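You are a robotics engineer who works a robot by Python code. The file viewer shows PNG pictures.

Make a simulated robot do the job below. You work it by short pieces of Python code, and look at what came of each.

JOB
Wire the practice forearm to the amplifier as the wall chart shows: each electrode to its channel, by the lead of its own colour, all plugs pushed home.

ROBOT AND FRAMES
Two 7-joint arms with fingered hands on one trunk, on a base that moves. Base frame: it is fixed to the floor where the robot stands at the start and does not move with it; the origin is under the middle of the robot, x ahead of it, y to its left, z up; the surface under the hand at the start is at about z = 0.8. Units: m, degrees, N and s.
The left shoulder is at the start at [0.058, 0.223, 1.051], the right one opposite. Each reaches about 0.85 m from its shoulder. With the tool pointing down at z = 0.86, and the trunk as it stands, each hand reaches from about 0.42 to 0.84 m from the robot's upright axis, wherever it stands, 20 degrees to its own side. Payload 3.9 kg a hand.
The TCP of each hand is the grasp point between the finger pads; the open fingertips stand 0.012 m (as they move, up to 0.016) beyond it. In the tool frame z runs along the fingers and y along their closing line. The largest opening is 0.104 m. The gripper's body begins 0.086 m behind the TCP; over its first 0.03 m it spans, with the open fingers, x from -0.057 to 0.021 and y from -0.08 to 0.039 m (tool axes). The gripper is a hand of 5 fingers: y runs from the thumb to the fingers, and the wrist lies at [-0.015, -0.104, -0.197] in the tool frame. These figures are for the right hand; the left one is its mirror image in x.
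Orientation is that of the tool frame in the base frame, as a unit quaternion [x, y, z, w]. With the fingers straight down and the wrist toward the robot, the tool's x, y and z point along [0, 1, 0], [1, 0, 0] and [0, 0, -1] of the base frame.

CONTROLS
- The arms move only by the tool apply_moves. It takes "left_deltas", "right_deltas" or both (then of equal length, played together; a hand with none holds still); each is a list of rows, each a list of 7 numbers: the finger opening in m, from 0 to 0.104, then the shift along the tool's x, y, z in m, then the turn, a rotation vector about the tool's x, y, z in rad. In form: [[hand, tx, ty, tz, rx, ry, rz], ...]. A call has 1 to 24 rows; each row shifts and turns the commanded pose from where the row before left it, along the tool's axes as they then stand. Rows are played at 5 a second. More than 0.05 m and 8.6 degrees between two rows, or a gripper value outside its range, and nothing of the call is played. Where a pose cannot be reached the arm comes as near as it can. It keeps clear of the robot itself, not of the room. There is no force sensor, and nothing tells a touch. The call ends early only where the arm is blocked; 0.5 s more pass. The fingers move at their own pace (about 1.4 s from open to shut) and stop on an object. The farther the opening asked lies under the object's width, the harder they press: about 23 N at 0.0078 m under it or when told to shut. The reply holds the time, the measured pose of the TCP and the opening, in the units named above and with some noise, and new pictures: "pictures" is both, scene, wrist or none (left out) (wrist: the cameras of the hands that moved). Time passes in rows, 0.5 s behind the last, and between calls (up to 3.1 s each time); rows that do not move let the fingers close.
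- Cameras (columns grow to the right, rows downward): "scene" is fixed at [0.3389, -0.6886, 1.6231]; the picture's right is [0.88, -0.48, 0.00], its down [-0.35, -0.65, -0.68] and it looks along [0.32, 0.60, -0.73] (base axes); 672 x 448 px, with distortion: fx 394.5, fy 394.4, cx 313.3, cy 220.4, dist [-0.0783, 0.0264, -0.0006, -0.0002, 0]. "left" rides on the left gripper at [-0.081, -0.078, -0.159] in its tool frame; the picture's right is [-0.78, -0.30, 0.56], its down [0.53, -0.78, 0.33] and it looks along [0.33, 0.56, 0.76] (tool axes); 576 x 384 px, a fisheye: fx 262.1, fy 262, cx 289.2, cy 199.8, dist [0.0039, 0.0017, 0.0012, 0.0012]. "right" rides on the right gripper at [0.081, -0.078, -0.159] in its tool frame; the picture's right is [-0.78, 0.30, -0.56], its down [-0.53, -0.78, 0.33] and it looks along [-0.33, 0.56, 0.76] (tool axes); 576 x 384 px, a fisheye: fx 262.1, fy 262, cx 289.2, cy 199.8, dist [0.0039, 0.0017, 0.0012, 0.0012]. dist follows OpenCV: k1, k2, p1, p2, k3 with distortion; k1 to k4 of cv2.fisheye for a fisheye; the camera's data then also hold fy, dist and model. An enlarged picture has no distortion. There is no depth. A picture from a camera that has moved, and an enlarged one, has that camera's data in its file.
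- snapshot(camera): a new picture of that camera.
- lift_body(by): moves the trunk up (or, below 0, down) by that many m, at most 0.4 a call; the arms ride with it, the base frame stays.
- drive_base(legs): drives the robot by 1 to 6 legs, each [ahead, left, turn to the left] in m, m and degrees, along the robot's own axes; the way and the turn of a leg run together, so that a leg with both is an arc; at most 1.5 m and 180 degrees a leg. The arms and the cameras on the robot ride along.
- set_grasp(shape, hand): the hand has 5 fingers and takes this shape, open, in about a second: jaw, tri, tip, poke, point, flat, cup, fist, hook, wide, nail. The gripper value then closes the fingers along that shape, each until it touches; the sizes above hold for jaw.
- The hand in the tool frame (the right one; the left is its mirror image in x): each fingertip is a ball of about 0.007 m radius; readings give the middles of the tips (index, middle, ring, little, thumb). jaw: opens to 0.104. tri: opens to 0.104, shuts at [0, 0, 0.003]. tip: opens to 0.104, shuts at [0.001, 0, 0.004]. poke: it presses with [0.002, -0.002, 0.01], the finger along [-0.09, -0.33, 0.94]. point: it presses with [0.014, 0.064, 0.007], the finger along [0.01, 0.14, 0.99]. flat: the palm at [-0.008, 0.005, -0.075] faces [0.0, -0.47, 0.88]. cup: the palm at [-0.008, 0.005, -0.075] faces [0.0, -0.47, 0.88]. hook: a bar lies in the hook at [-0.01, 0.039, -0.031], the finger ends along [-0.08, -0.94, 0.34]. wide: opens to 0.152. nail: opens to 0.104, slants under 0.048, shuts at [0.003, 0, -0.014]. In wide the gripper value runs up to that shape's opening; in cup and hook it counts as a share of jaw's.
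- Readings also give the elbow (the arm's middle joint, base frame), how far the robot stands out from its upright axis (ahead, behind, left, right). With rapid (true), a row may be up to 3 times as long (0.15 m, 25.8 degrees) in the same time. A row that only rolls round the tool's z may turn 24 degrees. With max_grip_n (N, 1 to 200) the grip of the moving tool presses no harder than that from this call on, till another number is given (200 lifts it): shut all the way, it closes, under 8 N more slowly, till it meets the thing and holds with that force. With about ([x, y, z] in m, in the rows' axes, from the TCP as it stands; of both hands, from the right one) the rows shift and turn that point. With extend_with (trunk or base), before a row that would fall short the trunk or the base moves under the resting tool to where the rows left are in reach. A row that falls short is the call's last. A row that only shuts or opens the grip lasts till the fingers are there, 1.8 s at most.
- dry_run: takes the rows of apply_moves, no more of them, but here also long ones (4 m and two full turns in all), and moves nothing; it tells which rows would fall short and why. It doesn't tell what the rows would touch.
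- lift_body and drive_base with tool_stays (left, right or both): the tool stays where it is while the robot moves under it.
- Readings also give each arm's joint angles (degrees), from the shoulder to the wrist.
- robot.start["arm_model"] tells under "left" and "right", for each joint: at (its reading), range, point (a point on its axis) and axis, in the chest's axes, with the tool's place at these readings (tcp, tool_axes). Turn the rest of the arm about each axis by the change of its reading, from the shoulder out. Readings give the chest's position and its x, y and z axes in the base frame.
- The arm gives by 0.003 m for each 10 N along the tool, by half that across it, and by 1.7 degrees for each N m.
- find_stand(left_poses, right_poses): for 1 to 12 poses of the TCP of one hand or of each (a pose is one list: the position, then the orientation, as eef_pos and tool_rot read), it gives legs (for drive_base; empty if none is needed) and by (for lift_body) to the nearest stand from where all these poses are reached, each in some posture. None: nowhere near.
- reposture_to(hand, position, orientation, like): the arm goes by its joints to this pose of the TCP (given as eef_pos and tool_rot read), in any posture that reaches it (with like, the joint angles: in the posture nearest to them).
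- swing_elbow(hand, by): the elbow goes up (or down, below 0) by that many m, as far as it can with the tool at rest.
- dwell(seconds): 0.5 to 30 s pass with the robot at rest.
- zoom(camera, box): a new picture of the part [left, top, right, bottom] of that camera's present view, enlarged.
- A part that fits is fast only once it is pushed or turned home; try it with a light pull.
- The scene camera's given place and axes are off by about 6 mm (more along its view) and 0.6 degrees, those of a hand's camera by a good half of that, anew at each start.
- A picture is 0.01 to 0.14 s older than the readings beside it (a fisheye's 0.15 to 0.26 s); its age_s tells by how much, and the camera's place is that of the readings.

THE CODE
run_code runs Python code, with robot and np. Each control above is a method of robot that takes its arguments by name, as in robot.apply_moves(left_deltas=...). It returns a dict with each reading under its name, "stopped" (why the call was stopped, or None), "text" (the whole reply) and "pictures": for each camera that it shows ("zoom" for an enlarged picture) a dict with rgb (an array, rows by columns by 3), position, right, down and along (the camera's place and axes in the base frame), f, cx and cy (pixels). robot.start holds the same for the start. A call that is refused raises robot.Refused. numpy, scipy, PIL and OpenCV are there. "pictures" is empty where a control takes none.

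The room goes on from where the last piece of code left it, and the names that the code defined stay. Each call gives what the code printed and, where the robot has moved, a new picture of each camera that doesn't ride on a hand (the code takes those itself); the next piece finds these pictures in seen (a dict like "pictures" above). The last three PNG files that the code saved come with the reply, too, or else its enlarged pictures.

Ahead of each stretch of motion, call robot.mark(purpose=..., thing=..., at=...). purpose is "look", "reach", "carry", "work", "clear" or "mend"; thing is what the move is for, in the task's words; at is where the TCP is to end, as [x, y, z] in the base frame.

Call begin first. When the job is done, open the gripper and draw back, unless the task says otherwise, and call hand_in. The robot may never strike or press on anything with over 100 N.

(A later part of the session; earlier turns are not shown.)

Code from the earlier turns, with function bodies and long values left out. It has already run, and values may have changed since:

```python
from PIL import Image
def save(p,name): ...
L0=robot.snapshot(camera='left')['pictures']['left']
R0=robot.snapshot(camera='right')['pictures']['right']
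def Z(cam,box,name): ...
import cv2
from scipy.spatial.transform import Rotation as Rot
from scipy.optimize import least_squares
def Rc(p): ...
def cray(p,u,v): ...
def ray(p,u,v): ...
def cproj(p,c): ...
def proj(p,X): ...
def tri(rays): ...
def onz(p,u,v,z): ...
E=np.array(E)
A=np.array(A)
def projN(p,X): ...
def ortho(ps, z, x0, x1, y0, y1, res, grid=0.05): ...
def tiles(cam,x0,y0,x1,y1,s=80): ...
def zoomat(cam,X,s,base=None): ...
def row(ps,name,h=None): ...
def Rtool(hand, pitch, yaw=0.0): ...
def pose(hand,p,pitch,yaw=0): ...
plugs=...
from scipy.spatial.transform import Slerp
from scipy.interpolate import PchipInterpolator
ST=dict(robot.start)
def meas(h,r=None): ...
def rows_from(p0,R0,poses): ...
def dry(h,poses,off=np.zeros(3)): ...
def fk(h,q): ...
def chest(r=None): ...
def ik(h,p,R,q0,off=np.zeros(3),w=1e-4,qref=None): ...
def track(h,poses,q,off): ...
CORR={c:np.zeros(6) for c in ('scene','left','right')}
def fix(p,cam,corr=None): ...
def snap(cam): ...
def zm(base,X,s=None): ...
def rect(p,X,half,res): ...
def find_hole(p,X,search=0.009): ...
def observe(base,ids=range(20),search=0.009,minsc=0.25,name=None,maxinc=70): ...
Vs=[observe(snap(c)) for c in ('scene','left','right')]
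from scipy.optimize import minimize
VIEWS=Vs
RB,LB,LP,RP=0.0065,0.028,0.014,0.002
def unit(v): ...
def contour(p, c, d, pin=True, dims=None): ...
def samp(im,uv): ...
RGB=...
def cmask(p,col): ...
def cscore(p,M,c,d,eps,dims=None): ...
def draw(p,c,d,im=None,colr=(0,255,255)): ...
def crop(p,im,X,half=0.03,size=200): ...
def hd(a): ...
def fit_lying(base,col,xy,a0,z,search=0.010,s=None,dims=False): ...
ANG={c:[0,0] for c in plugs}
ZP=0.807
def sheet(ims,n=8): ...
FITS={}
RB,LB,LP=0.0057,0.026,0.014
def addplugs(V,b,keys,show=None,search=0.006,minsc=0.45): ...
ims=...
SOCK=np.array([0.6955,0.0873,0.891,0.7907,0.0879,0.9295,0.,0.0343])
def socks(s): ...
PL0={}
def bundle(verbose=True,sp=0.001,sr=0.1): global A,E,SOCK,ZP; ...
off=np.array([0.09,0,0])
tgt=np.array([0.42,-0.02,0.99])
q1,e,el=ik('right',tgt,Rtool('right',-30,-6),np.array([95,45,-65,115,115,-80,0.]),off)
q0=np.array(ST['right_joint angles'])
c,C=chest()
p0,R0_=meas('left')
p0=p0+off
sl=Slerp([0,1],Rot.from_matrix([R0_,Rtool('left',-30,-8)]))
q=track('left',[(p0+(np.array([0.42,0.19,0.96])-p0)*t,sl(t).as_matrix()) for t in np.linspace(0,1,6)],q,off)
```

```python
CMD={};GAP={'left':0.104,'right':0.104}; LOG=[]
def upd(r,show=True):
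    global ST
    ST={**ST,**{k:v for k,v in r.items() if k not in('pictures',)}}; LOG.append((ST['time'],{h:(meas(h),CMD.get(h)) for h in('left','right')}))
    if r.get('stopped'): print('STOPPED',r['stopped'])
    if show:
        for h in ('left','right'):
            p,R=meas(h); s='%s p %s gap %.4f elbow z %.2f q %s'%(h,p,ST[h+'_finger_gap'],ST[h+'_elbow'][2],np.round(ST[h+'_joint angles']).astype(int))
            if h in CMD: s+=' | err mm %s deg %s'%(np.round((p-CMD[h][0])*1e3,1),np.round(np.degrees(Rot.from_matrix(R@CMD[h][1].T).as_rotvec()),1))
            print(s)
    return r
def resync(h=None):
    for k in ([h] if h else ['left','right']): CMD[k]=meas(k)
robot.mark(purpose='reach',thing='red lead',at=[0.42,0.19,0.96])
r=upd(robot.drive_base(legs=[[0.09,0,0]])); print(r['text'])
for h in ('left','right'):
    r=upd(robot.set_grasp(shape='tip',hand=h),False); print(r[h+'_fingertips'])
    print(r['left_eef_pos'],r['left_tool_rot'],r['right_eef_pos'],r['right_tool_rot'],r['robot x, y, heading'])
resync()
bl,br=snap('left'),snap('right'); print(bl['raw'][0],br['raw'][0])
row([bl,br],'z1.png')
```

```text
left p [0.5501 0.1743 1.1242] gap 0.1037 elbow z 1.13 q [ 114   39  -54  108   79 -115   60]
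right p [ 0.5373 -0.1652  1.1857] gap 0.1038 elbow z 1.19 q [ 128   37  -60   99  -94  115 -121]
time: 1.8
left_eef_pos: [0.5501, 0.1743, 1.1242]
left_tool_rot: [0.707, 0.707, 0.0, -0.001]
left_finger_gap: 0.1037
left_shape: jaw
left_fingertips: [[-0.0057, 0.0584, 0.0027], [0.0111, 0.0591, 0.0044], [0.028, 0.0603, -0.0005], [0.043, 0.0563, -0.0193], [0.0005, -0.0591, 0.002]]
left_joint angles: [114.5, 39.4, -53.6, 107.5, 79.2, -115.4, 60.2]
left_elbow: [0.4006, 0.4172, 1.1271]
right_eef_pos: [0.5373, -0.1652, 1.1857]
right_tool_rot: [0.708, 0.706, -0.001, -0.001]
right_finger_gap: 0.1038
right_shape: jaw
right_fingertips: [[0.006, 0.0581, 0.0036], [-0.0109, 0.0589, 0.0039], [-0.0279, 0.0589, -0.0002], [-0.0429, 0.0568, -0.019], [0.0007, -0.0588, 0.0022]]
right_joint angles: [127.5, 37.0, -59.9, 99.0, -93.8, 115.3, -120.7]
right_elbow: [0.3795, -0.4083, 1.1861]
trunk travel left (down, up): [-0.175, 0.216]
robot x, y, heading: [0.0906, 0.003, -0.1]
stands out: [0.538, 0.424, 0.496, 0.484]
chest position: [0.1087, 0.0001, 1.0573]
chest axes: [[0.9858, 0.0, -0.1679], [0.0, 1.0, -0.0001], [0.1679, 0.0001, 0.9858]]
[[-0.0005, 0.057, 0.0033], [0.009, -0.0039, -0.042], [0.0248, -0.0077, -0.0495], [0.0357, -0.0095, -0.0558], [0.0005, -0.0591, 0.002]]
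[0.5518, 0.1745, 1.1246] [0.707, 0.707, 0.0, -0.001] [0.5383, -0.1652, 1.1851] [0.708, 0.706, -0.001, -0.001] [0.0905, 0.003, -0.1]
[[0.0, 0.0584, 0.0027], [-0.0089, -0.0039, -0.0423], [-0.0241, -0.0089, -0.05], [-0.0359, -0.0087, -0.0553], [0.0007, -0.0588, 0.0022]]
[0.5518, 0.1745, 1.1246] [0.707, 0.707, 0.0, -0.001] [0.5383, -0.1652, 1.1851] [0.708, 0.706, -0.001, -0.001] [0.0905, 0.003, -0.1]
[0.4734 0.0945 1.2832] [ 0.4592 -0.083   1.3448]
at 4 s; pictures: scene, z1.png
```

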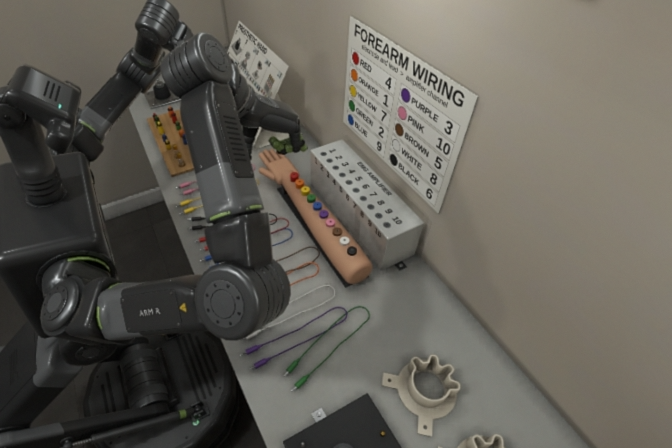

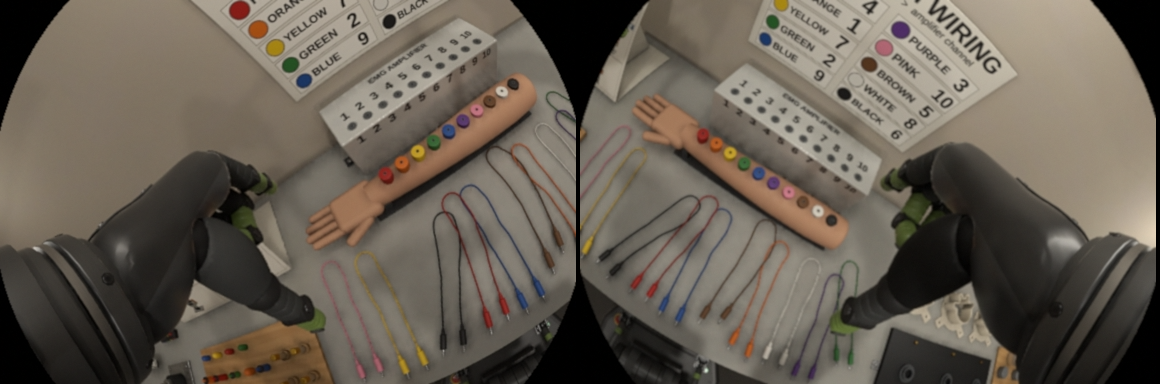

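```python
MOUNT={'left':[],'right':[]}
def logmount(h,b=None):
    b=b or snap(h); p,R=meas(h); MOUNT[h].append(np.r_[R.T@(b['raw'][0]-p),Rot.from_matrix(R.T@b['raw'][1]).as_rotvec()])
def mount(h):
    m=np.array(MOUNT[h]); return m[:,:3].mean(0),Rot.from_rotvec(m[:,3:]).mean().as_matrix()
def tool(h,b=None):
    b=b or snap(h); t,Q=mount(h); R=b['raw'][1]@Q.T; return b['raw'][0]-R@t,R
for h,b0 in (('left',L0),('right',R0)):
    p,R=meas(h,robot.start); MOUNT[h].append(np.r_[R.T@(b0['position']-p),Rot.from_matrix(R.T@Rc(b0)).as_rotvec()]); logmount(h); print(np.array(MOUNT[h]))
def calib(cam,cols,name=None,ids=range(20),search=0.005):
    b=snap(cam); V=observe(b,ids,search=search,minsc=0.6)
    ims=addplugs(V,b,[(c,j) for c in cols for j in (0,1)] if cols and isinstance(cols[0],str) else cols,search=0.005,minsc=0.6)
    if V['obs']: VIEWS.append(V)
    if name:
        parts=([V['im']] if 'im' in V else [])+([sheet(ims,8)] if ims else [])
        if parts: Image.fromarray(np.vstack(parts)).save(name)
    return V
calib('left',['pink','yellow','black','red','blue']); calib('right',['red','blue','brown','orange','purple','green']); calib('scene',['pink','yellow'])
def plan(h,wps,v=0.04,w=7.5):
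    P=[CMD[h][0]]+[np.array(x[0],float) for x in wps]; Rs=[CMD[h][1]]+[x[1] for x in wps]; G=[GAP[h]]+[x[2] for x in wps]
    rv=np.array([Rot.from_matrix(R@Rs[0].T).as_rotvec() for R in Rs]); s=[0]
    for k in range(1,len(P)):
        vv=wps[k-1][3] if len(wps[k-1])>3 else v
        s.append(s[-1]+max(np.linalg.norm(P[k]-P[k-1])/vv,np.degrees(Rot.from_matrix(Rs[k]@Rs[k-1].T).magnitude())/w,abs(G[k]-G[k-1])/0.015,0.3))
    f=PchipInterpolator(s,np.c_[P,rv,G]); 
    def at(t):
        x=f(t*s[-1]); return x[:3],Rot.from_rotvec(x[3:6]).as_matrix()@Rs[0],float(np.clip(x[6],0,0.104))
    return at,s[-1]
def go(left=None,right=None,v=0.04,w=7.5,hold=0,show=True,dry=False,n=None,**kw):
    pl={h:plan(h,x,v,w) for h,x in (('left',left),('right',right)) if x}
    N=n or max(1,int(np.ceil(max(x[1] for x in pl.values())*1.1)))
    while True:
        t=np.arange(1,N+1)/N; t=0.65*t+0.35*(3*t*t-2*t**3)
        poses={h:[x[0](u) for u in t] for h,x in pl.items()}
        for h in poses: poses[h]+=[poses[h][-1]]*hold
        rows={h:rows_from(*CMD[h],poses[h]) for h in poses}
        if all(np.linalg.norm(r[1:4])<0.049 and np.degrees(np.linalg.norm(r[4:]))<8.5 for x in rows.values() for r in x): break
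        N+=1
    M=N+hold
    if dry:
        k=int(np.ceil(M/24)); ii=list(range(M-1,-1,-k))[::-1]
        r=robot.dry_run(**{h+'_deltas':rows_from(*CMD[h],[poses[h][i] for i in ii]) for h in poses}); print(M,'rows;',[l for l in r['text'].split('\n') if 'fingertips' not in l]); return r
    for a in range(0,M,24):
        r=robot.apply_moves(**{h+'_deltas':rows[h][a:a+24] for h in rows},**kw)
        for h in rows:
            q=poses[h][min(a+24,M)-1]; CMD[h]=(q[0],q[1]); GAP[h]=q[2]
        upd(r,show and (a+24>=M or bool(r['stopped'])))
        if r['stopped'] or 'short' in r['text']:
            print(r['text']); raise RuntimeError('move ended early')
    for h in rows: logmount(h)
    return r
for h in ('left','right'): CMD[h]=tool(h)
go(left=[([0.43,0.20,0.95],Rtool('left',-30,-8),0.03)],dry=True)
go(left=[([0.43,0.20,0.95],Rtool('left',-30,-8),0.03)])
robot.mark(purpose='reach',thing='red lead, right plug',at=[0.405,0.019,0.808])
tgt=np.array([0.42,-0.02,0.99]); Rr=Rtool('right',-30,-6)
r=robot.reposture_to(hand='right',position=list(tgt),orientation=list(Rot.from_matrix(Rr).as_quat()),like=[float(x) for x in q1]); CMD['right']=(tgt,Rr); upd(r); logmount('right')
print(r['left_fingertips'])
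row([snap('left'),snap('right')],'z1.png')
```

```text
[[-0.0799 -0.0803 -0.1589 -0.6714 -0.6728 -2.5076]
 [-0.0798 -0.0786 -0.1586 -0.6714 -0.6707 -2.5081]]
[[ 0.0834 -0.0796 -0.1595 -0.6727  0.6752  2.5074]
 [ 0.082  -0.0798 -0.1595 -0.6716  0.675   2.5025]]
15 rows; ['every row is in reach']
left p [0.4301 0.1983 0.95  ] gap 0.0282 elbow z 1.00 q [  81   54  -54  105  132 -102  -26] | err mm [ 0.1 -1.7  0. ] deg [-0.3 -0.2 -0. ]
right p [ 0.5383 -0.1648  1.1852] gap 0.1040 elbow z 1.19 q [ 128   37  -60   99  -94  115 -121] | err mm [-0.1  1.   0.1] deg [ 0.  -0.  -0.1]
left p [0.4303 0.1987 0.9503] gap 0.0274 elbow z 1.00 q [  82   54  -54  105  132 -102  -26] | err mm [ 0.3 -1.3  0.3] deg [-0.1 -0.1  0.1]
right p [ 0.421  -0.0193  0.9896] gap 0.1040 elbow z 1.03 q [ 93  35 -62 110 123 -79   5] | err mm [ 1.   0.7 -0.4] deg [-0.2 -0.1 -0. ]
[[-0.0004, 0.0216, 0.0037], [0.0096, -0.0044, -0.0467], [0.0249, -0.0064, -0.0553], [0.0362, -0.0075, -0.0622], [-0.0001, -0.0232, 0.0032]]
at 13 s; pictures: scene, z1.png
```

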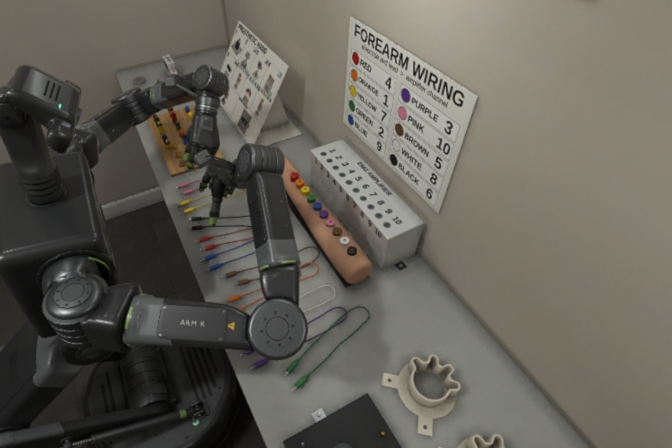

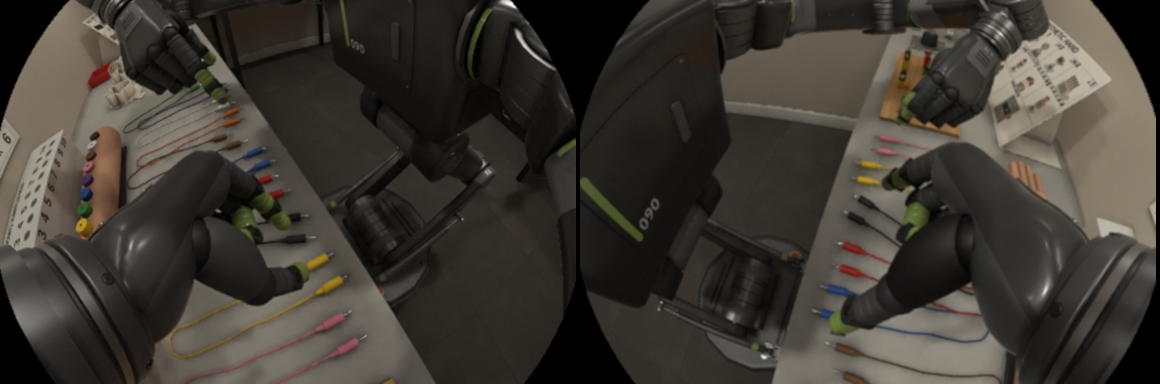

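```python
calib('left',['pink','yellow','blue','orange'],'z1.png',ids=range(10)); calib('right',[('pink',0),('pink',1),('yellow',0),('black',0),('red',0),('red',1),('blue',0),('brown',0)],'z2.png',ids=[])
bundle()
bl,br,bs=snap('left'),snap('right'),snap('scene')
pL,RL=tool('left')
def marks(p,pts,im=None,colr=(0,255,255)):
    im=np.ascontiguousarray(np.asarray(p['rgb']).astype(np.uint8)).copy() if im is None else im
    for u in projN(p,np.array(pts)): cv2.drawMarker(im,(int(round(u[0])),int(round(u[1]))),colr,cv2.MARKER_CROSS,9,1)
    return im
tips=np.array(ST['left_fingertips'])@RL.T+pL
zA=zm(br,pL+[0.04,0,0.03],100); zB=zm(bl,pL,100)
row([marks(zA,tips),marks(zB,tips)],'z3.png')
```

```text
scene [-0.4084  0.0286 -0.138 ] [-5.7175 -3.6484 -3.1817] sd [0.0712 0.1106 0.1356] [2.164  2.0835 2.8823]
left [ 0.1895 -0.2628 -0.0251] [ 2.2012  0.1758 -5.16  ] sd [0.117  0.1056 0.1269] [1.175  1.3698 1.4582]
right [-0.2067 -0.1456 -0.2645] [-0.4228  2.7462  5.0821] sd [0.1419 0.1038 0.1175] [1.2118 1.3427 1.4823]
sock [0.6897 0.0836 0.8938 0.7838 0.0837 0.9319 0.0015 0.034 ] sd mm [1.1051 0.9954 2.9619 1.3724 1.1496 2.9457 2.267  0.1363] ZP 0.8091941044516621 0.003030542091942263
0 scene 30 res mm 0.05 max 0.28 [ 0. -0. -0.] [-0. -0. -0.]
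1 left 33 res mm 0.06 max 0.17 [-0.   -0.03 -0.01] [-0.2 -0.5 -0.1]
2 right 34 res mm 0.09 max 0.26 [ 0.04 -0.01 -0.14] [0.1 0.4 0.1]
3 left 29 res mm 0.05 max 0.13 [ 0.03 -0.02  0.  ] [0.3 0.4 0. ]
4 right 30 res mm 0.06 max 0.16 [-0.07 -0.01  0.11] [-0.2  0.   0.8]
5 scene 23 res mm 0.07 max 0.13 [-0.  0.  0.] [0. 0. 0.]
6 left 6 res mm 0.05 max 0.09 [-0.    0.01  0.  ] [ 0.2  0.1 -0.5]
7 right 4 res mm 0.07 max 0.17 [ 0.  0. -0.] [ 0.  -0.1 -0.3]
at 13 s; pictures: z1.png, z2.png, z3.png
```

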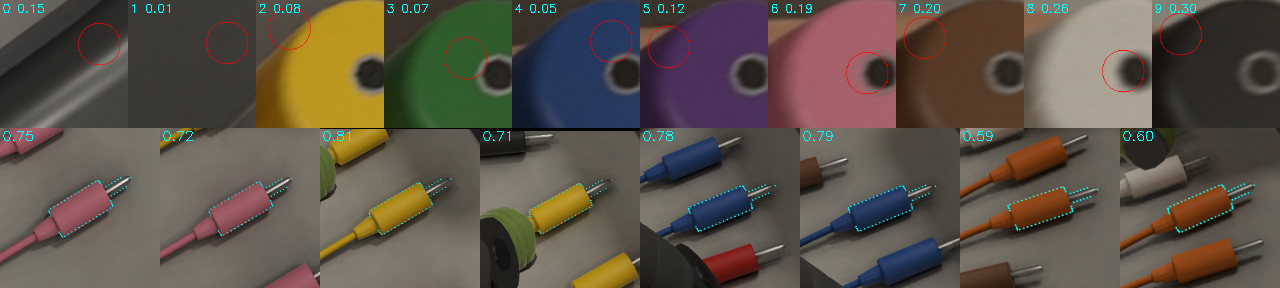

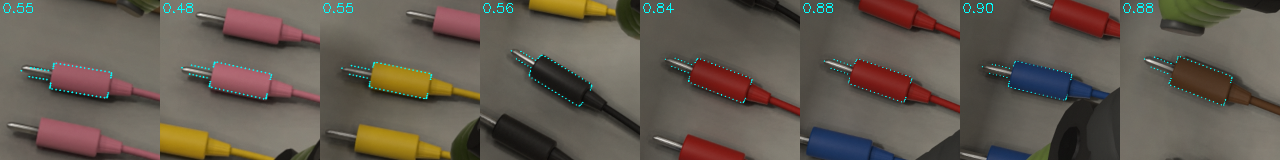

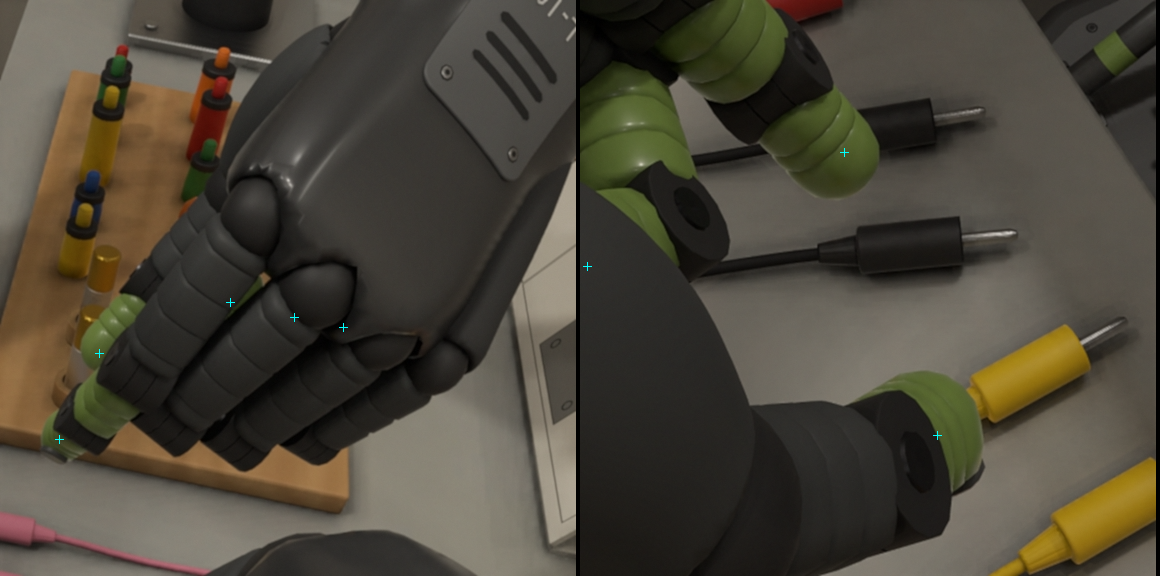

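```python
VIEWS.pop(6)
calib('left',['pink','yellow','blue'],None,ids=range(2,10),search=0.008)
bundle(False)
def sync_plugs():
    for k,v in PL0.items():
        if k not in MOVED: plugs[k[0]][k[1]]=v
MOVED=set(); sync_plugs()
def pickpose(h,c,j,dz=0,pitch=-30):
    a=ANG[c][j]; return np.array([*plugs[c][j],ZP+0.004+dz]),Rtool(h,pitch,np.degrees(a))
p,R=pickpose('right','red',1,0.04); print(p,np.degrees(ANG['red']))
go(right=[(p+[0.005,-0.005,0.05],R,0.026),(p,R,0.024)],v=0.03)
calib('right',[('red',0),('red',1),('blue',0),('blue',1),('brown',0),('brown',1),('orange',0),('orange',1),('black',1)],'z2.png',ids=[])
bundle(); sync_plugs()
bl,br,bs=snap('left'),snap('right'),snap('scene')
pR,RR=tool('right'); tips=np.array(ST['right_fingertips'])@RR.T+pR; print(ST['right_fingertips'],pR)
zA=zm(bl,pR+[0.02,0,0.0],70); zB=zm(br,pR,100)
row([marks(zA,tips),marks(zB,tips)],'z3.png')
```

```text
[0.4025 0.0159 0.8527] [-8.741 -6.19 ]
left p [0.4293 0.2006 0.9498] gap 0.0274 elbow z 1.00 q [  82   54  -54  105  132 -102  -26] | err mm [-0.7  0.6 -0.2] deg [-0.1 -0.1  0.1]
right p [0.4025 0.0162 0.8522] gap 0.0242 elbow z 0.95 q [ 78  33 -71 114 106 -68   1] | err mm [ 0.   0.3 -0.5] deg [-0.2 -0.1  0.2]
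scene [-0.4174  0.0174 -0.125 ] [-5.7664 -3.4928 -2.349 ] sd [0.0553 0.0922 0.1131] [1.7255 1.976  2.5825]
left [ 0.1682 -0.2637 -0.0172] [ 2.4403  0.3441 -4.7933] sd [0.0813 0.0949 0.1095] [1.1122 1.2888 1.3318]
right [-0.219  -0.1482 -0.267 ] [-1.0583  2.8675  5.4735] sd [0.1185 0.0928 0.1097] [1.0548 1.2605 1.299 ]
sock [0.6895 0.0837 0.8932 0.7836 0.0838 0.9313 0.0015 0.034 ] sd mm [1.0456 0.8758 2.5071 1.2792 1.0151 2.4385 2.0695 0.1202] ZP 0.8087281241507625 0.0027094632289182646
1 left 33 res mm 0.06 max 0.17 [ 0.   -0.02 -0.01] [-0.3 -0.4  0.1]
2 right 34 res mm 0.09 max 0.25 [ 0.04 -0.01 -0.14] [0.2 0.3 0.2]
3 left 29 res mm 0.05 max 0.14 [ 0.03 -0.01  0.  ] [0.3 0.5 0.2]
4 right 30 res mm 0.06 max 0.16 [-0.07 -0.01  0.11] [-0.2 -0.   0.8]
5 scene 23 res mm 0.07 max 0.13 [-0.  0.  0.] [0. 0. 0.]
6 right 4 res mm 0.07 max 0.14 [ 0.01  0.02 -0.01] [ 0.4 -0.2 -0.2]
7 left 13 res mm 0.08 max 0.11 [-0.02  0.    0.01] [ 0.2  0.  -0.8]
8 right 2 res mm 0.06 max 0.07 [-0.01 -0.02  0.01] [-0.6  0.1 -0.2]
[[0.0008, 0.0142, 0.0033], [-0.0087, -0.0038, -0.0477], [-0.0252, -0.0067, -0.0557], [-0.0358, -0.0078, -0.0625], [0.0, -0.0159, 0.0027]] [0.4022 0.0173 0.8519]
at 15 s; pictures: scene, z2.png, z3.png
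```

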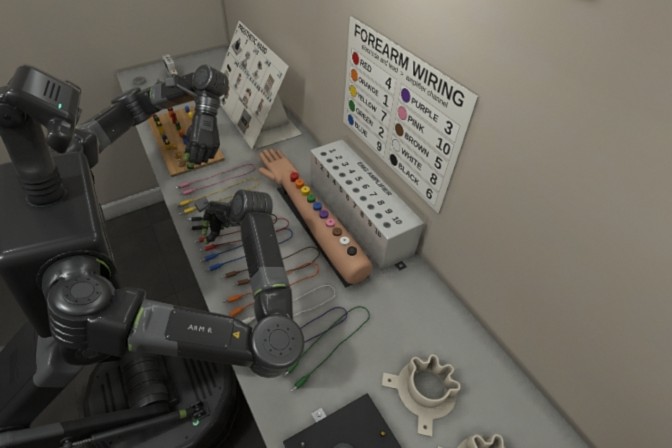

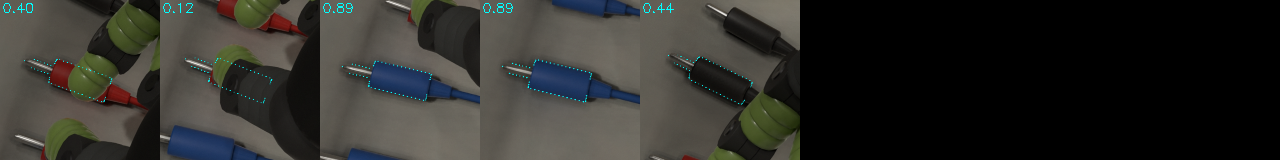

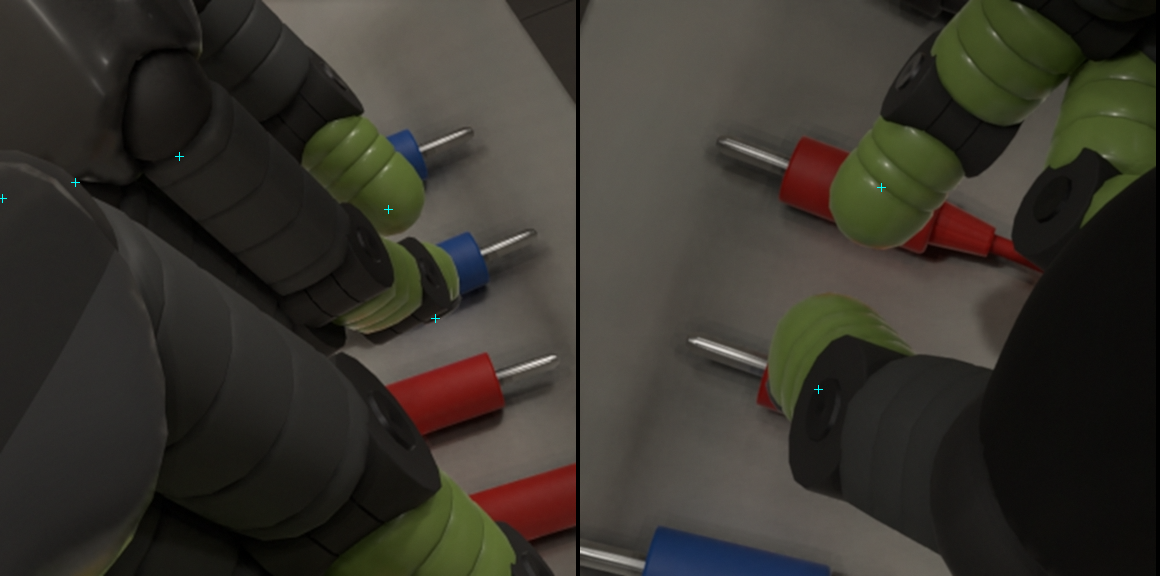

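```python
bl,br,bs=snap('left'),snap('right'),snap('scene')
r=robot.dry_run(right_deltas=[[0.024,0,0,0,0,0,0]]); print(r['text'])
pR,RR=tool('right'); print(pR)
zA=zm(bs,pR+[0.02,0,0.0],40); zB=zm(br,pR,100)
row([marks(zA,tips),marks(zB,tips)],'z3.png')
```

```text
every row is in reach
right fingertips at the last pose, as now bent (base frame): [[0.402, 0.03, 0.851], [0.434, 0.008, 0.89], [0.451, 0.004, 0.889], [0.464, 0.001, 0.889], [0.4, 0.0, 0.851]]
[0.4022 0.0173 0.8519]
at 15 s; pictures: scene, z3.png
```

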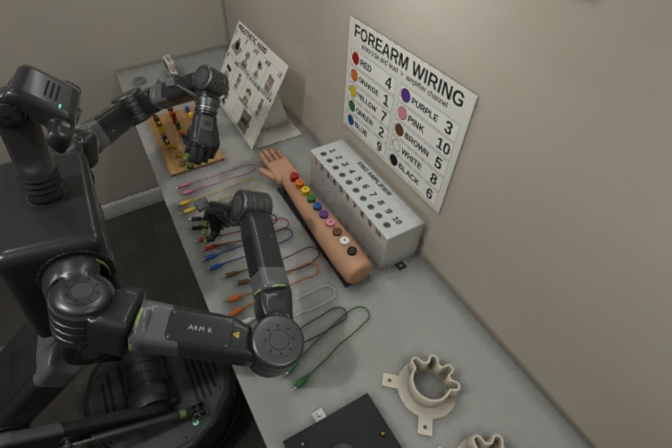

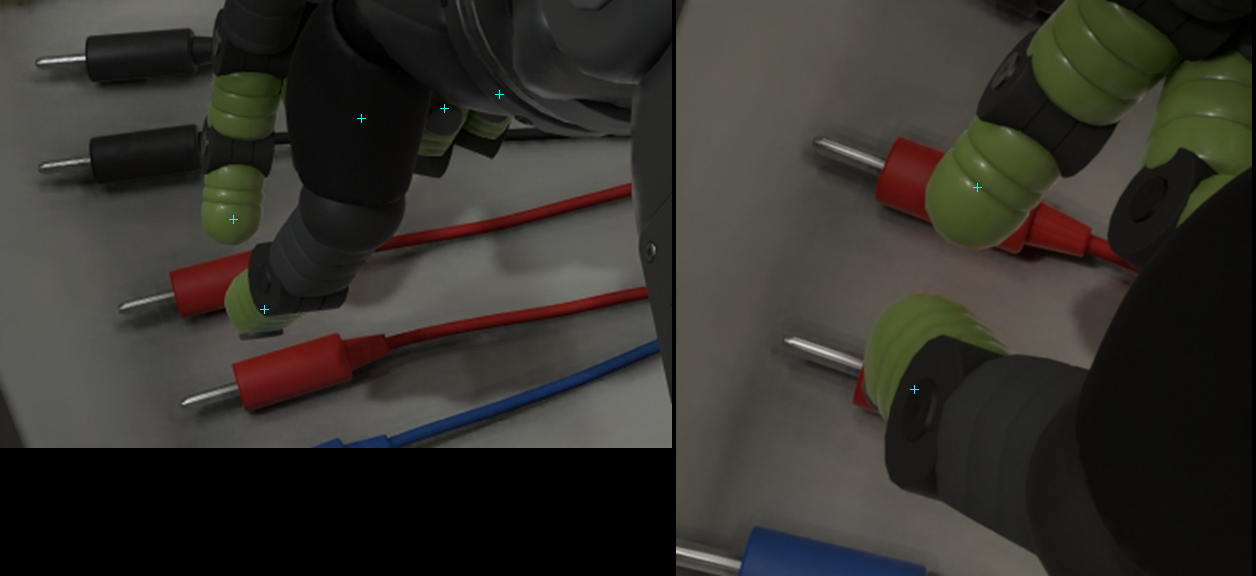

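```python
print(ST['text'])
pL,RL=tool('left'); tl=np.array(ST['left_fingertips'])@RL.T+pL
zB=zm(bl,pL,100); row([marks(zB,tl)],'z3.png')
```

```text
time: 15.3
left_eef_pos: [0.4293, 0.2006, 0.9498]
left_tool_rot: [0.964, -0.067, -0.257, -0.017]
left_finger_gap: 0.0274
left_shape: tip
left_fingertips: [[-0.0004, 0.0216, 0.0037], [0.0096, -0.0044, -0.0467], [0.0249, -0.0064, -0.0553], [0.0362, -0.0075, -0.0622], [-0.0001, -0.0232, 0.0032]]
left_joint angles: [81.7, 53.6, -54.1, 104.9, 132.0, -102.0, -25.9]
left_elbow: [0.3485, 0.477, 0.9965]
right_eef_pos: [0.4025, 0.0162, 0.8522]
right_tool_rot: [0.051, 0.965, 0.012, -0.258]
right_finger_gap: 0.0242
right_shape: tip
right_fingertips: [[0.0008, 0.0142, 0.0033], [-0.0087, -0.0038, -0.0477], [-0.0252, -0.0067, -0.0557], [-0.0358, -0.0078, -0.0625], [0.0, -0.0159, 0.0027]]
right_joint angles: [78.1, 32.6, -71.3, 114.4, 106.2, -67.9, 1.1]
right_elbow: [0.4137, -0.3838, 0.9499]
right joints allow a turn about the tool's z of: [200.0, -160.0]
trunk travel left (down, up): [-0.175, 0.216]
robot x, y, heading: [0.0905, 0.003, -0.1]
stands out: [0.529, 0.424, 0.557, 0.453]
chest position: [0.1089, -0.0002, 1.0575]
chest axes: [[0.9857, -0.0001, -0.1684], [0.0, 1.0, -0.0008], [0.1684, 0.0008, 0.9857]]
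at 15 s; pictures: z3.png
```

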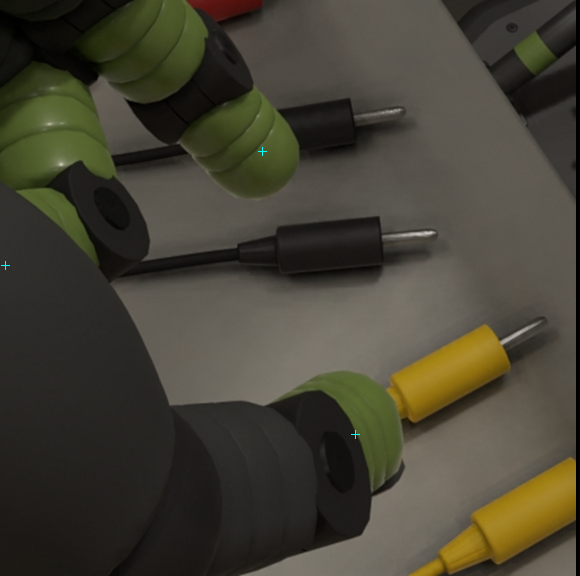

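```python
print(np.array(MOUNT['left']),np.array(MOUNT['right']),sep='\n')
KNOWN=[]   # (cam, raw pose, ray in camera axes, world point, sigma)
def ballfit(p,X):
    # fit the round end of a fingertip near the predicted middle X
    im=cv2.GaussianBlur(np.asarray(p['rgb']).astype(np.float32),(0,0),1); M=np.clip(((im[...,1]-im[...,2])/(im.sum(2)+10)-0.06)/0.08,0,1)*np.clip((im[...,1]-im[...,0])/(im.sum(2)+10)/0.02,0,1); return M.astype(np.float32)
def addknown(p,uv,X,s=0.0007): KNOWN.append((p['cam'],p['raw'],cray(p,*uv),np.array(X),s))
pR,RR=tool('right'); tr=np.array(ST['right_fingertips'])@RR.T+pR
zA=zm(bs,pR+[0.02,0,0.0],40); zR=zm(br,pR,100)
def circ(p,X,dirv,name):
    M=ballfit(p,X); v=unit(X-p['position']); e1=unit(dirv-(dirv@v)*v); e2=np.cross(v,e1); t=np.radians(np.linspace(-85,85,25))
    N=np.cos(t)[:,None]*e1+np.sin(t)[:,None]*e2
    def sc(x,eps):
        c=X+(x[0]*e1+x[1]*e2)/1e3; return -(samp(M,projN(p,c+N*(x[2]/1e3-eps)))-samp(M,projN(p,c+N*(x[2]/1e3+eps)))+samp(M,projN(p,c+N*(x[2]/1e3-eps/3)))-samp(M,projN(p,c+N*(x[2]/1e3+eps/3)))).mean()
    x=np.array([0,0,7.])
    for eps in (0.002,0.0007): x=minimize(sc,x,args=(eps,),method='Nelder-Mead',options=dict(initial_simplex=np.vstack([x,x+np.eye(3)*0.7]))).x
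    c=X+(x[0]*e1+x[1]*e2)/1e3; print(name,x,sc(x,0.0007)); return proj(p,c),crop(p,marks(p,c+N*x[2]/1e3),c,0.015,250)
ims=[]
for p,X,R,nm in ((zA,tr[0],RR,'scene'),(zR,tr[0],RR,'right'),(zB,tl[0],RL,'left')):
    uv,im=circ(p,X,R@[0,-0.6,0.8],nm); addknown(p,uv,X); ims.append(im)
row(ims,'z1.png')
import inspect
def bundle(verbose=True,sp=0.0008,sr=0.1,last=6):
    global SOCK,E,A,ZP
    keys=sorted({k for V in VIEWS for k in V['obs'] if not isinstance(k,int)})
    cams=['scene','left','right']; nv=len(VIEWS)
    x0=np.r_[np.concatenate([CORR[c] for c in cams]),SOCK,ZP,np.array([PL0.get(k,plugs[k[0]][k[1]]) for k in keys]).ravel(),np.concatenate([V.get('dx',np.zeros(6)) for V in VIEWS])]
    o=27+2*len(keys)
    idx=[np.array([k if isinstance(k,int) else 20+keys.index(k) for k in V['obs']],int) for V in VIEWS]
    D=[np.array(list(V['obs'].values())).reshape(-1,3) for V in VIEWS]
    sig=[np.array([0.00015 if isinstance(k,int) else 0.0003 for k in V['obs']]) for V in VIEWS]
    def res(x,parts=False):
        e,a=socks(x[18:26]); L=np.vstack([e,a,np.c_[x[27:o].reshape(-1,2),np.full(len(keys),x[26])]]); out=[];pp=[]
        for i,V in enumerate(VIEWS):
            ci=cams.index(V['cam']); c=x[6*ci:6*ci+6]+x[o+6*i:o+6*i+6]; p,R=V['raw']
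            p=p+R@c[3:]; R=R@cv2.Rodrigues(c[:3])[0]
            d=D[i]@R.T; q=L[idx[i]]-p; r=q-d*np.sum(q*d,1,keepdims=True); pp.append(np.linalg.norm(r,axis=1))
            r=r/sig[i][:,None]; out.append((r/(1+np.sum(r*r,1,keepdims=True)/9)**.25).ravel())
            s=1e-2 if V['cam']=='scene' else 1
            out.append(x[o+6*i:o+6*i+6]/np.r_[[np.radians(sr)*s]*3,[sp*s]*3])
        kk=[]
        for cam,(p,R),d,X,s in KNOWN:
            ci=cams.index(cam); c=x[6*ci:6*ci+6]; q=X-p-R@c[3:]; d=R@cv2.Rodrigues(c[:3])[0]@d; r=q-d*(q@d); out.append(r/s); kk.append(r*1e3)
        out.append(x[:6]/np.r_[[np.radians(.5)]*3,.005,.005,.008]); 
        for k in (6,12): out.append(x[k:k+6]/np.r_[[np.radians(.3)]*3,[.003]*3])
        return (pp,kk) if parts else np.concatenate(out)
    s=least_squares(res,x0,x_scale=1e-3); x=s.x
    for i,c in enumerate(cams): CORR[c]=x[6*i:6*i+6]
    for i,V in enumerate(VIEWS): V['dx']=x[o+6*i:o+6*i+6]
    SOCK=x[18:26]; E,A=socks(SOCK); ZP=x[26]
    for k,xy in zip(keys,x[27:o].reshape(-1,2)): PL0[k]=tuple(xy)
    sd=np.sqrt(np.diag(np.linalg.inv(s.jac.T@s.jac))); pp,kk=res(x,True)
    if verbose:
        for i,c in enumerate(cams): print(c,np.round(np.degrees(CORR[c][:3]),2),np.round(CORR[c][3:]*1e3,1),'sd',np.round(np.degrees(sd[6*i:6*i+3]),2),np.round(sd[6*i+3:6*i+6]*1e3,1))
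        print('sock',SOCK,'sd mm',np.round(sd[18:26]*1e3,1),'ZP %.4f %.4f'%(ZP,sd[26])); print('known',np.round(kk,1).tolist())
        for i,(V,p_) in enumerate(zip(VIEWS,pp)):
            if len(p_) and (i>=nv-last): print(i,V['cam'],len(p_),'res mm %.2f max %.2f'%(np.median(p_)*1e3,p_.max()*1e3),np.round(np.degrees(V['dx'][:3]),2),np.round(V['dx'][3:]*1e3,1))
bundle(); sync_plugs(); print(plugs['red'])
```

```text
[[-0.0799 -0.0803 -0.1589 -0.6714 -0.6728 -2.5076]
 [-0.0798 -0.0786 -0.1586 -0.6714 -0.6707 -2.5081]
 [-0.0823 -0.0804 -0.1569 -0.6711 -0.6738 -2.5054]]
[[ 0.0834 -0.0796 -0.1595 -0.6727  0.6752  2.5074]
 [ 0.082  -0.0798 -0.1595 -0.6716  0.675   2.5025]
 [ 0.0822 -0.0777 -0.1576 -0.671   0.6708  2.5092]
 [ 0.0831 -0.0772 -0.1583 -0.6731  0.6715  2.5091]]
scene [-0.7205  0.7586  6.6017] -1.809748
right [ 1.3758 -0.5467  6.3799] -1.8853003
left [-0.7691  0.6542  6.4312] -1.6268116
scene [-0.42  0.   -0.15] [-5.1 -3.2 -2.6] sd [0.05 0.08 0.1 ] [1.5 0.9 1.8]
left [ 0.16 -0.28 -0.05] [ 2.9  0.5 -4.6] sd [0.08 0.09 0.1 ] [0.5 0.6 0.8]
right [-0.21 -0.15 -0.29] [-0.9  2.6  5.8] sd [0.11 0.09 0.1 ] [0.5 0.6 0.8]
sock [0.6898 0.0839 0.8925 0.784  0.0841 0.9307 0.002  0.034 ] sd mm [0.7 0.6 0.9 0.8 0.8 0.9 1.8 0.1] ZP 0.8080 0.0009
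known [[0.2, -0.4, -0.3], [0.1, 1.0, 0.5], [-0.5, 0.2, -0.0]]
3 left 29 res mm 0.05 max 0.14 [ 0.03 -0.02  0.  ] [-0.   0.4  0.2]
4 right 30 res mm 0.06 max 0.16 [-0.07 -0.01  0.11] [-0.4  0.1  0.8]
5 scene 23 res mm 0.07 max 0.13 [-0.  0.  0.] [0. 0. 0.]
6 right 4 res mm 0.04 max 0.14 [-0.03  0.03 -0.01] [ 0.3  0.2 -0.3]
7 left 13 res mm 0.08 max 0.12 [-0.03 -0.02  0.01] [-0.   0.2 -0.7]
8 right 2 res mm 0.07 max 0.08 [-0.04 -0.04  0.01] [-0.6  0.6 -0.4]
[(np.float64(0.3979956838113009), np.float64(0.050592170822134845)), (np.float64(0.4026988297868074), np.float64(0.016171963241241344))]
at 15 s; pictures: z1.png
```

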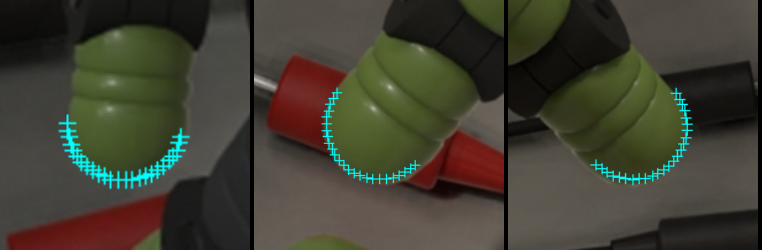

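```python
def plan(h,wps,v=0.04,w=7.5):
    P=[CMD[h][0]]+[np.array(x[0],float) for x in wps]; Rs=[CMD[h][1]]+[x[1] for x in wps]; G=[x[2] for x in wps]
    rv=np.array([Rot.from_matrix(R@Rs[0].T).as_rotvec() for R in Rs]); s=[0]
    for k in range(1,len(P)):
        vv=wps[k-1][3] if len(wps[k-1])>3 else v
        s.append(s[-1]+max(np.linalg.norm(P[k]-P[k-1])/vv,np.degrees(Rot.from_matrix(Rs[k]@Rs[k-1].T).magnitude())/w,0.3))
    f=PchipInterpolator(s,np.c_[P,rv])
    def at(t):
        x=f(t*s[-1]); k=min(max(np.searchsorted(s,t*s[-1]-1e-9)-1,0),len(G)-1)
        return x[:3],Rot.from_rotvec(x[3:6]).as_matrix()@Rs[0],float(G[k])
    return at,s[-1]
def pickpose(h,c,j,dz=0,pitch=-30):
    a=ANG[c][j]; return np.array([*plugs[c][j],ZP+0.004+dz])-0.0025*hd(a),Rtool(h,pitch,np.degrees(a))
def bias(h): return tool(h)[0]-CMD[h][0]
def tipgap(h):
    t=np.array(ST[h+'_fingertips']); return np.linalg.norm(t[0]-t[4])-0.0143
p,R=pickpose('right','red',1); b=bias('right'); print(p,b)
go(right=[(p-b+[0,0,0.015],R,0.029,0.012),(p-b,R,0.029,0.008)])
print(tipgap('right'),ST['right_fingertips'],tool('right')[0])
bl,br,bs=snap('left'),snap('right'),snap('scene')
c=np.array([*plugs['red'][1],ZP]); zA=zm(bs,c,40); zR=zm(br,c,100)
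row([draw(zA,c,hd(ANG['red'][1])),draw(zR,c,hd(ANG['red'][1]))],'z3.png')
```

```text
[0.4052 0.0159 0.812 ] [-0.0003  0.0014 -0.0008]
left p [0.4293 0.2005 0.9497] gap 0.0274 elbow z 1.00 q [  82   54  -54  105  132 -102  -26] | err mm [-0.7  0.5 -0.3] deg [-0.1 -0.1  0.1]
right p [0.4059 0.0153 0.8128] gap 0.0283 elbow z 0.94 q [ 75  33 -74 112 104 -66  -3] | err mm [0.4 0.8 0. ] deg [-0.3  0.1  0.1]
0.028916779148844496 [[-0.0006, 0.0209, 0.0035], [-0.0094, -0.0024, -0.0473], [-0.0252, -0.0067, -0.0557], [-0.0356, -0.008, -0.0621], [0.0002, -0.0223, 0.0026]] [0.4062 0.0153 0.8116]
at 17 s; pictures: scene, z3.png
```

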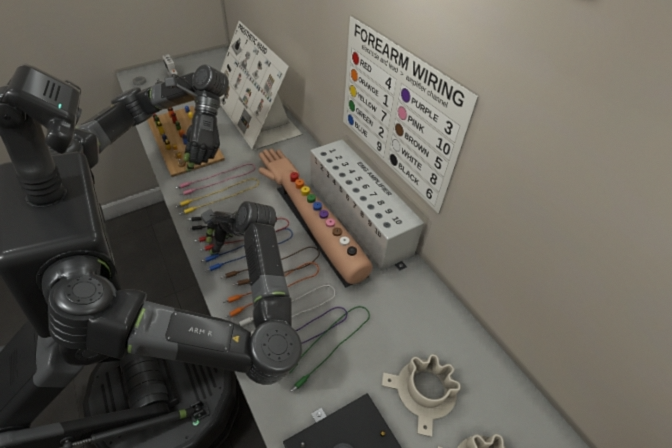

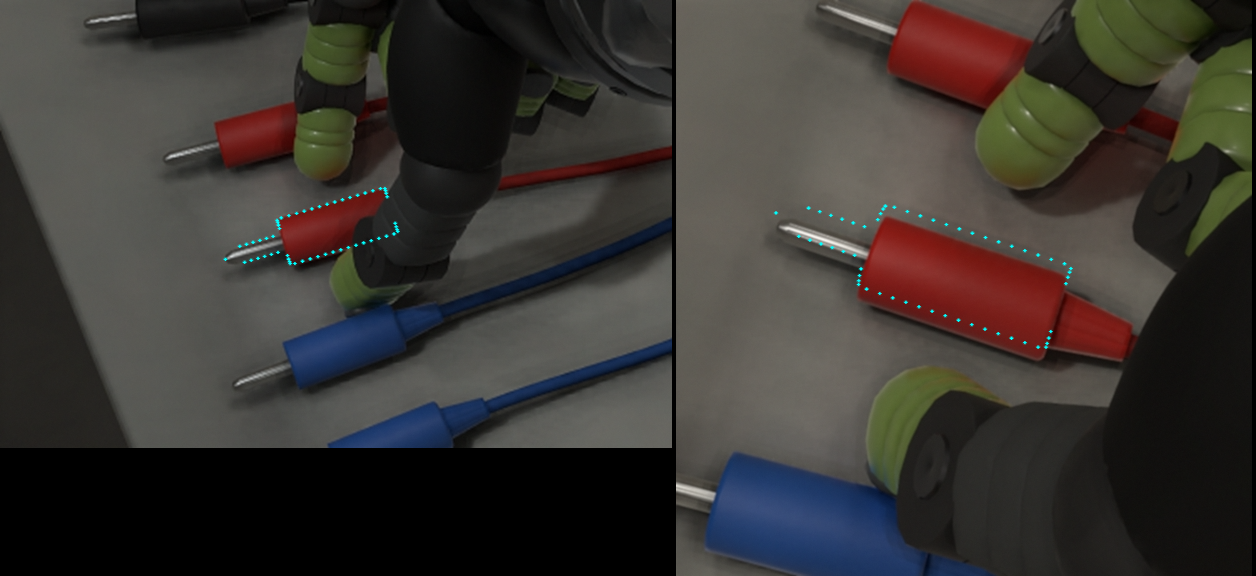

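```python
def grip(h,g,show=True,**kw):
    r=robot.apply_moves(**{h+'_deltas':[[g,0,0,0,0,0,0]]},**kw); GAP[h]=g; upd(r,False)
    if show: print(h,'grip',g,'reads',ST[h+'_finger_gap'],'tips',round(tipgap(h),4),ST[h+'_fingertips'][0],ST[h+'_fingertips'][4],'t',ST['time'])
    return r
grip('right',0.0)
br=snap('right'); z1_=zm(br,tool('right')[0],100)
row([z1_,zm(snap('scene'),c,40)],'z1.png')
```

```text
right grip 0.0 reads 0.0039 tips 0.0091 [0.0017, 0.0089, 0.0046] [0.0006, -0.0144, 0.0026] t 17.7
at 18 s; pictures: scene, z1.png
```

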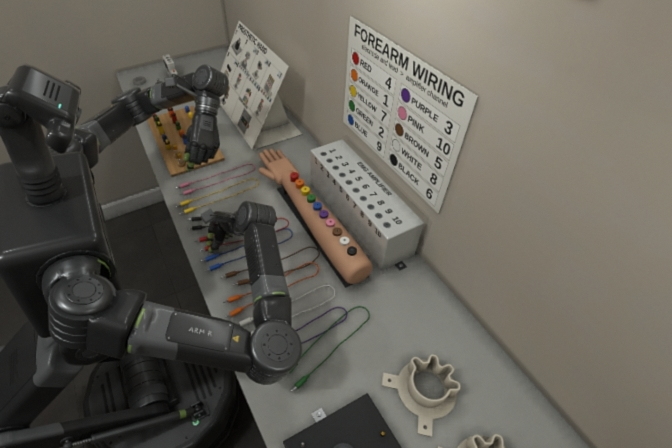

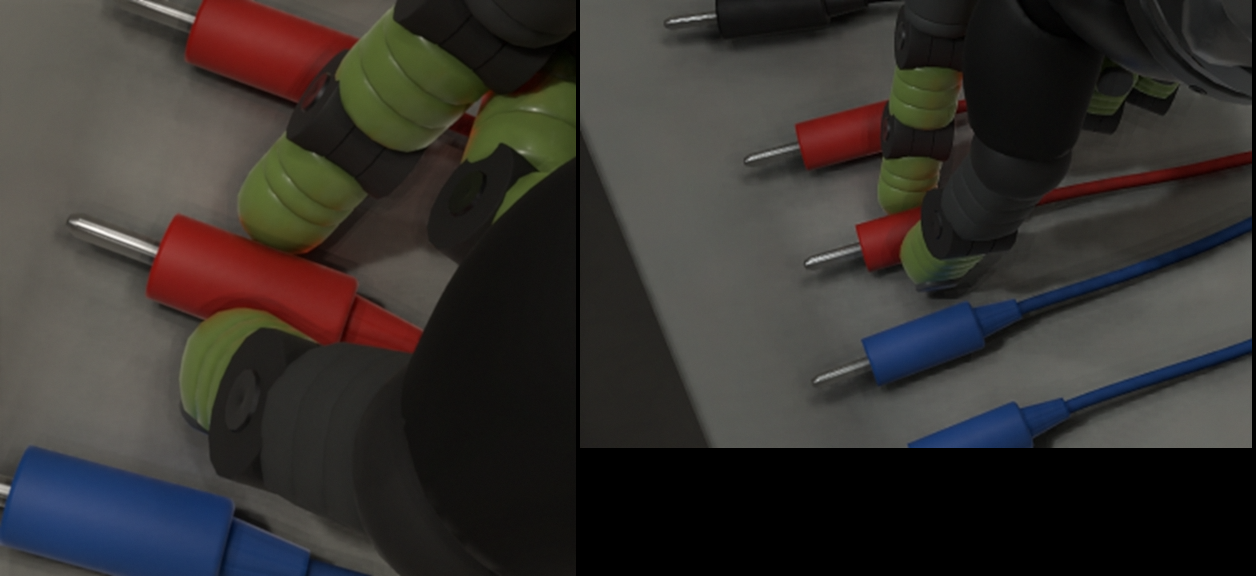

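```python
robot.mark(purpose='reach',thing='red lead, left plug',at=[0.40,0.051,0.812])
p0,R0_=CMD['right']; p,R=pickpose('left','red',0); b=bias('left'); print(b)
go(right=[(p0+[0.003,0,0.025],R0_,0,0.015),(np.array([0.47,-0.115,0.89]),Rtool('right',-15,10),0)],
   left=[(np.array([0.42,0.19,0.92]),R,0.027,0.02),(p-b+[0.003,0.02,0.06],R,0.027),(p-b+[0,0,0.025],R,0.027,0.025)])
print(tipgap('left'),tipgap('right'),ST['right_fingertips'][0],ST['right_fingertips'][4],tool('left')[0]-p)
bl,br,bs=snap('left'),snap('right'),snap('scene')
c=np.array([*plugs['red'][0],ZP]); zA=zm(bl,c,100); zR=zm(br,tool('right')[0],100)
row([draw(zA,c,hd(ANG['red'][0])),zR],'z3.png'); row([zm(bs,[0.5,0,0.85],130)],'z2.png')
```

```text
[-0.0012  0.      0.0001]
left p [0.3996 0.0491 0.8377] gap 0.0262 elbow z 0.93 q [ 72  36 -65 111 113 -83 -18] | err mm [-2.1 -1.1  0.8] deg [-0.2  0.1 -0.1]
right p [ 0.4705 -0.1173  0.8897] gap 0.0003 elbow z 0.99 q [ 83  45 -63 108 116 -86 -32] | err mm [ 0.5 -2.3 -0.3] deg [-0.1 -0.1 -0.2]
0.028421657271224858 -0.002641526686568264 [0.0032, -0.0033, 0.002] [-0.0078, 0.0003, 0.0006] [-0.0022 -0.0011  0.0241]
at 21 s; pictures: scene, z3.png, z2.png
```

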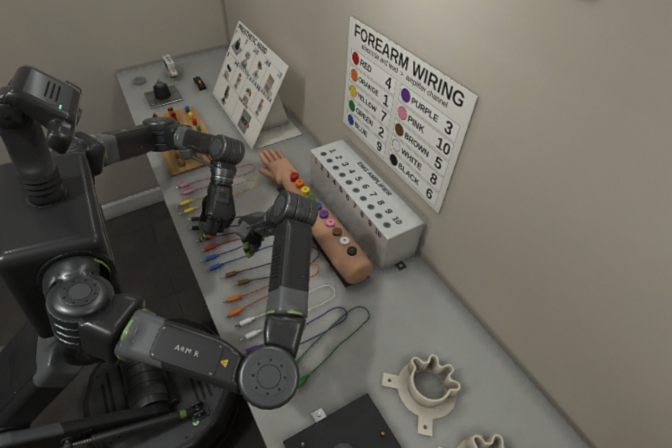

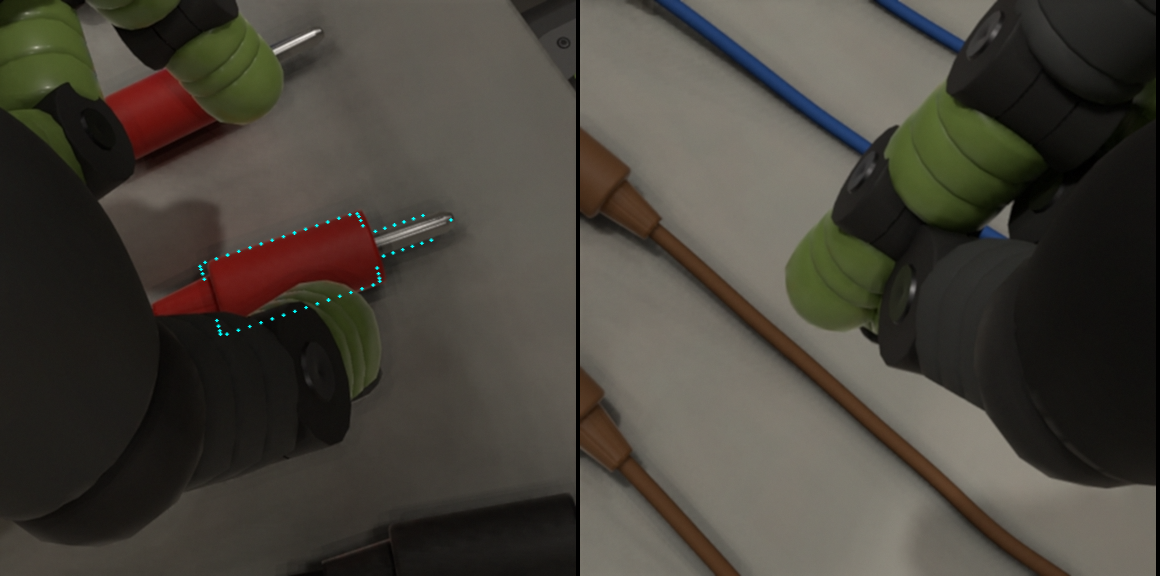

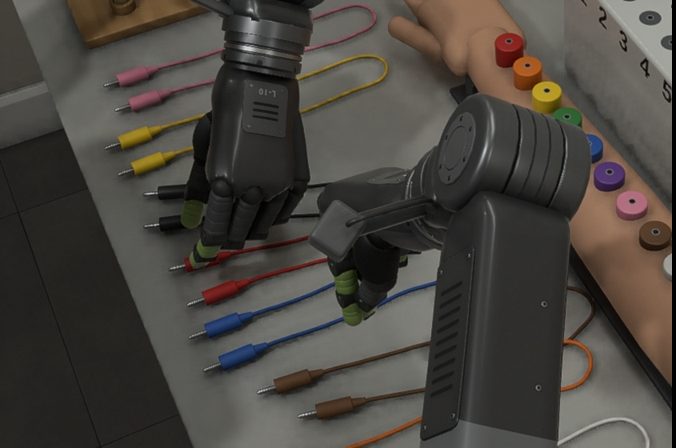

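```python
p,R=pickpose('left','red',0,-0.003); b=bias('left'); print(p,b)
go(left=[(p-b,R,0.027,0.008)])
print(tipgap('left'),ST['left_fingertips'],tool('left')[0])
bl,bs=snap('left'),snap('scene'); pL,RL=tool('left'); tl=np.array(ST['left_fingertips'])@RL.T+pL; print(tl[[0,4]])
c=np.array([*plugs['red'][0],ZP]); zA=zm(bs,c,30); zR=zm(bl,c,100)
row([marks(zA,tl[[0,4]],draw(zA,c,hd(ANG['red'][0]))),marks(zR,tl[[0,4]],draw(zR,c,hd(ANG['red'][0])))],'z3.png')
```

```text
[0.4005 0.0502 0.809 ] [-0.0034 -0.001  -0.0008]
left p [0.4025 0.0517 0.8118] gap 0.0266 elbow z 0.92 q [ 71  36 -68 109 112 -81 -21] | err mm [-1.3  0.5  2. ] deg [ 0.   0.2 -0. ]
right p [ 0.4704 -0.1172  0.8898] gap 0.0003 elbow z 0.99 q [ 83  45 -63 108 116 -86 -32] | err mm [ 0.4 -2.2 -0.2] deg [-0.1 -0.1 -0.2]
0.027524872982472998 [[0.0003, 0.0209, 0.0046], [0.0096, -0.0044, -0.0467], [0.0249, -0.0064, -0.0553], [0.0362, -0.0075, -0.0622], [-0.0005, -0.0209, 0.0034]] [0.4015 0.0511 0.8133]
[[0.3964 0.0308 0.8092]
 [0.4027 0.0721 0.8106]]
at 25 s; pictures: scene, z3.png
```

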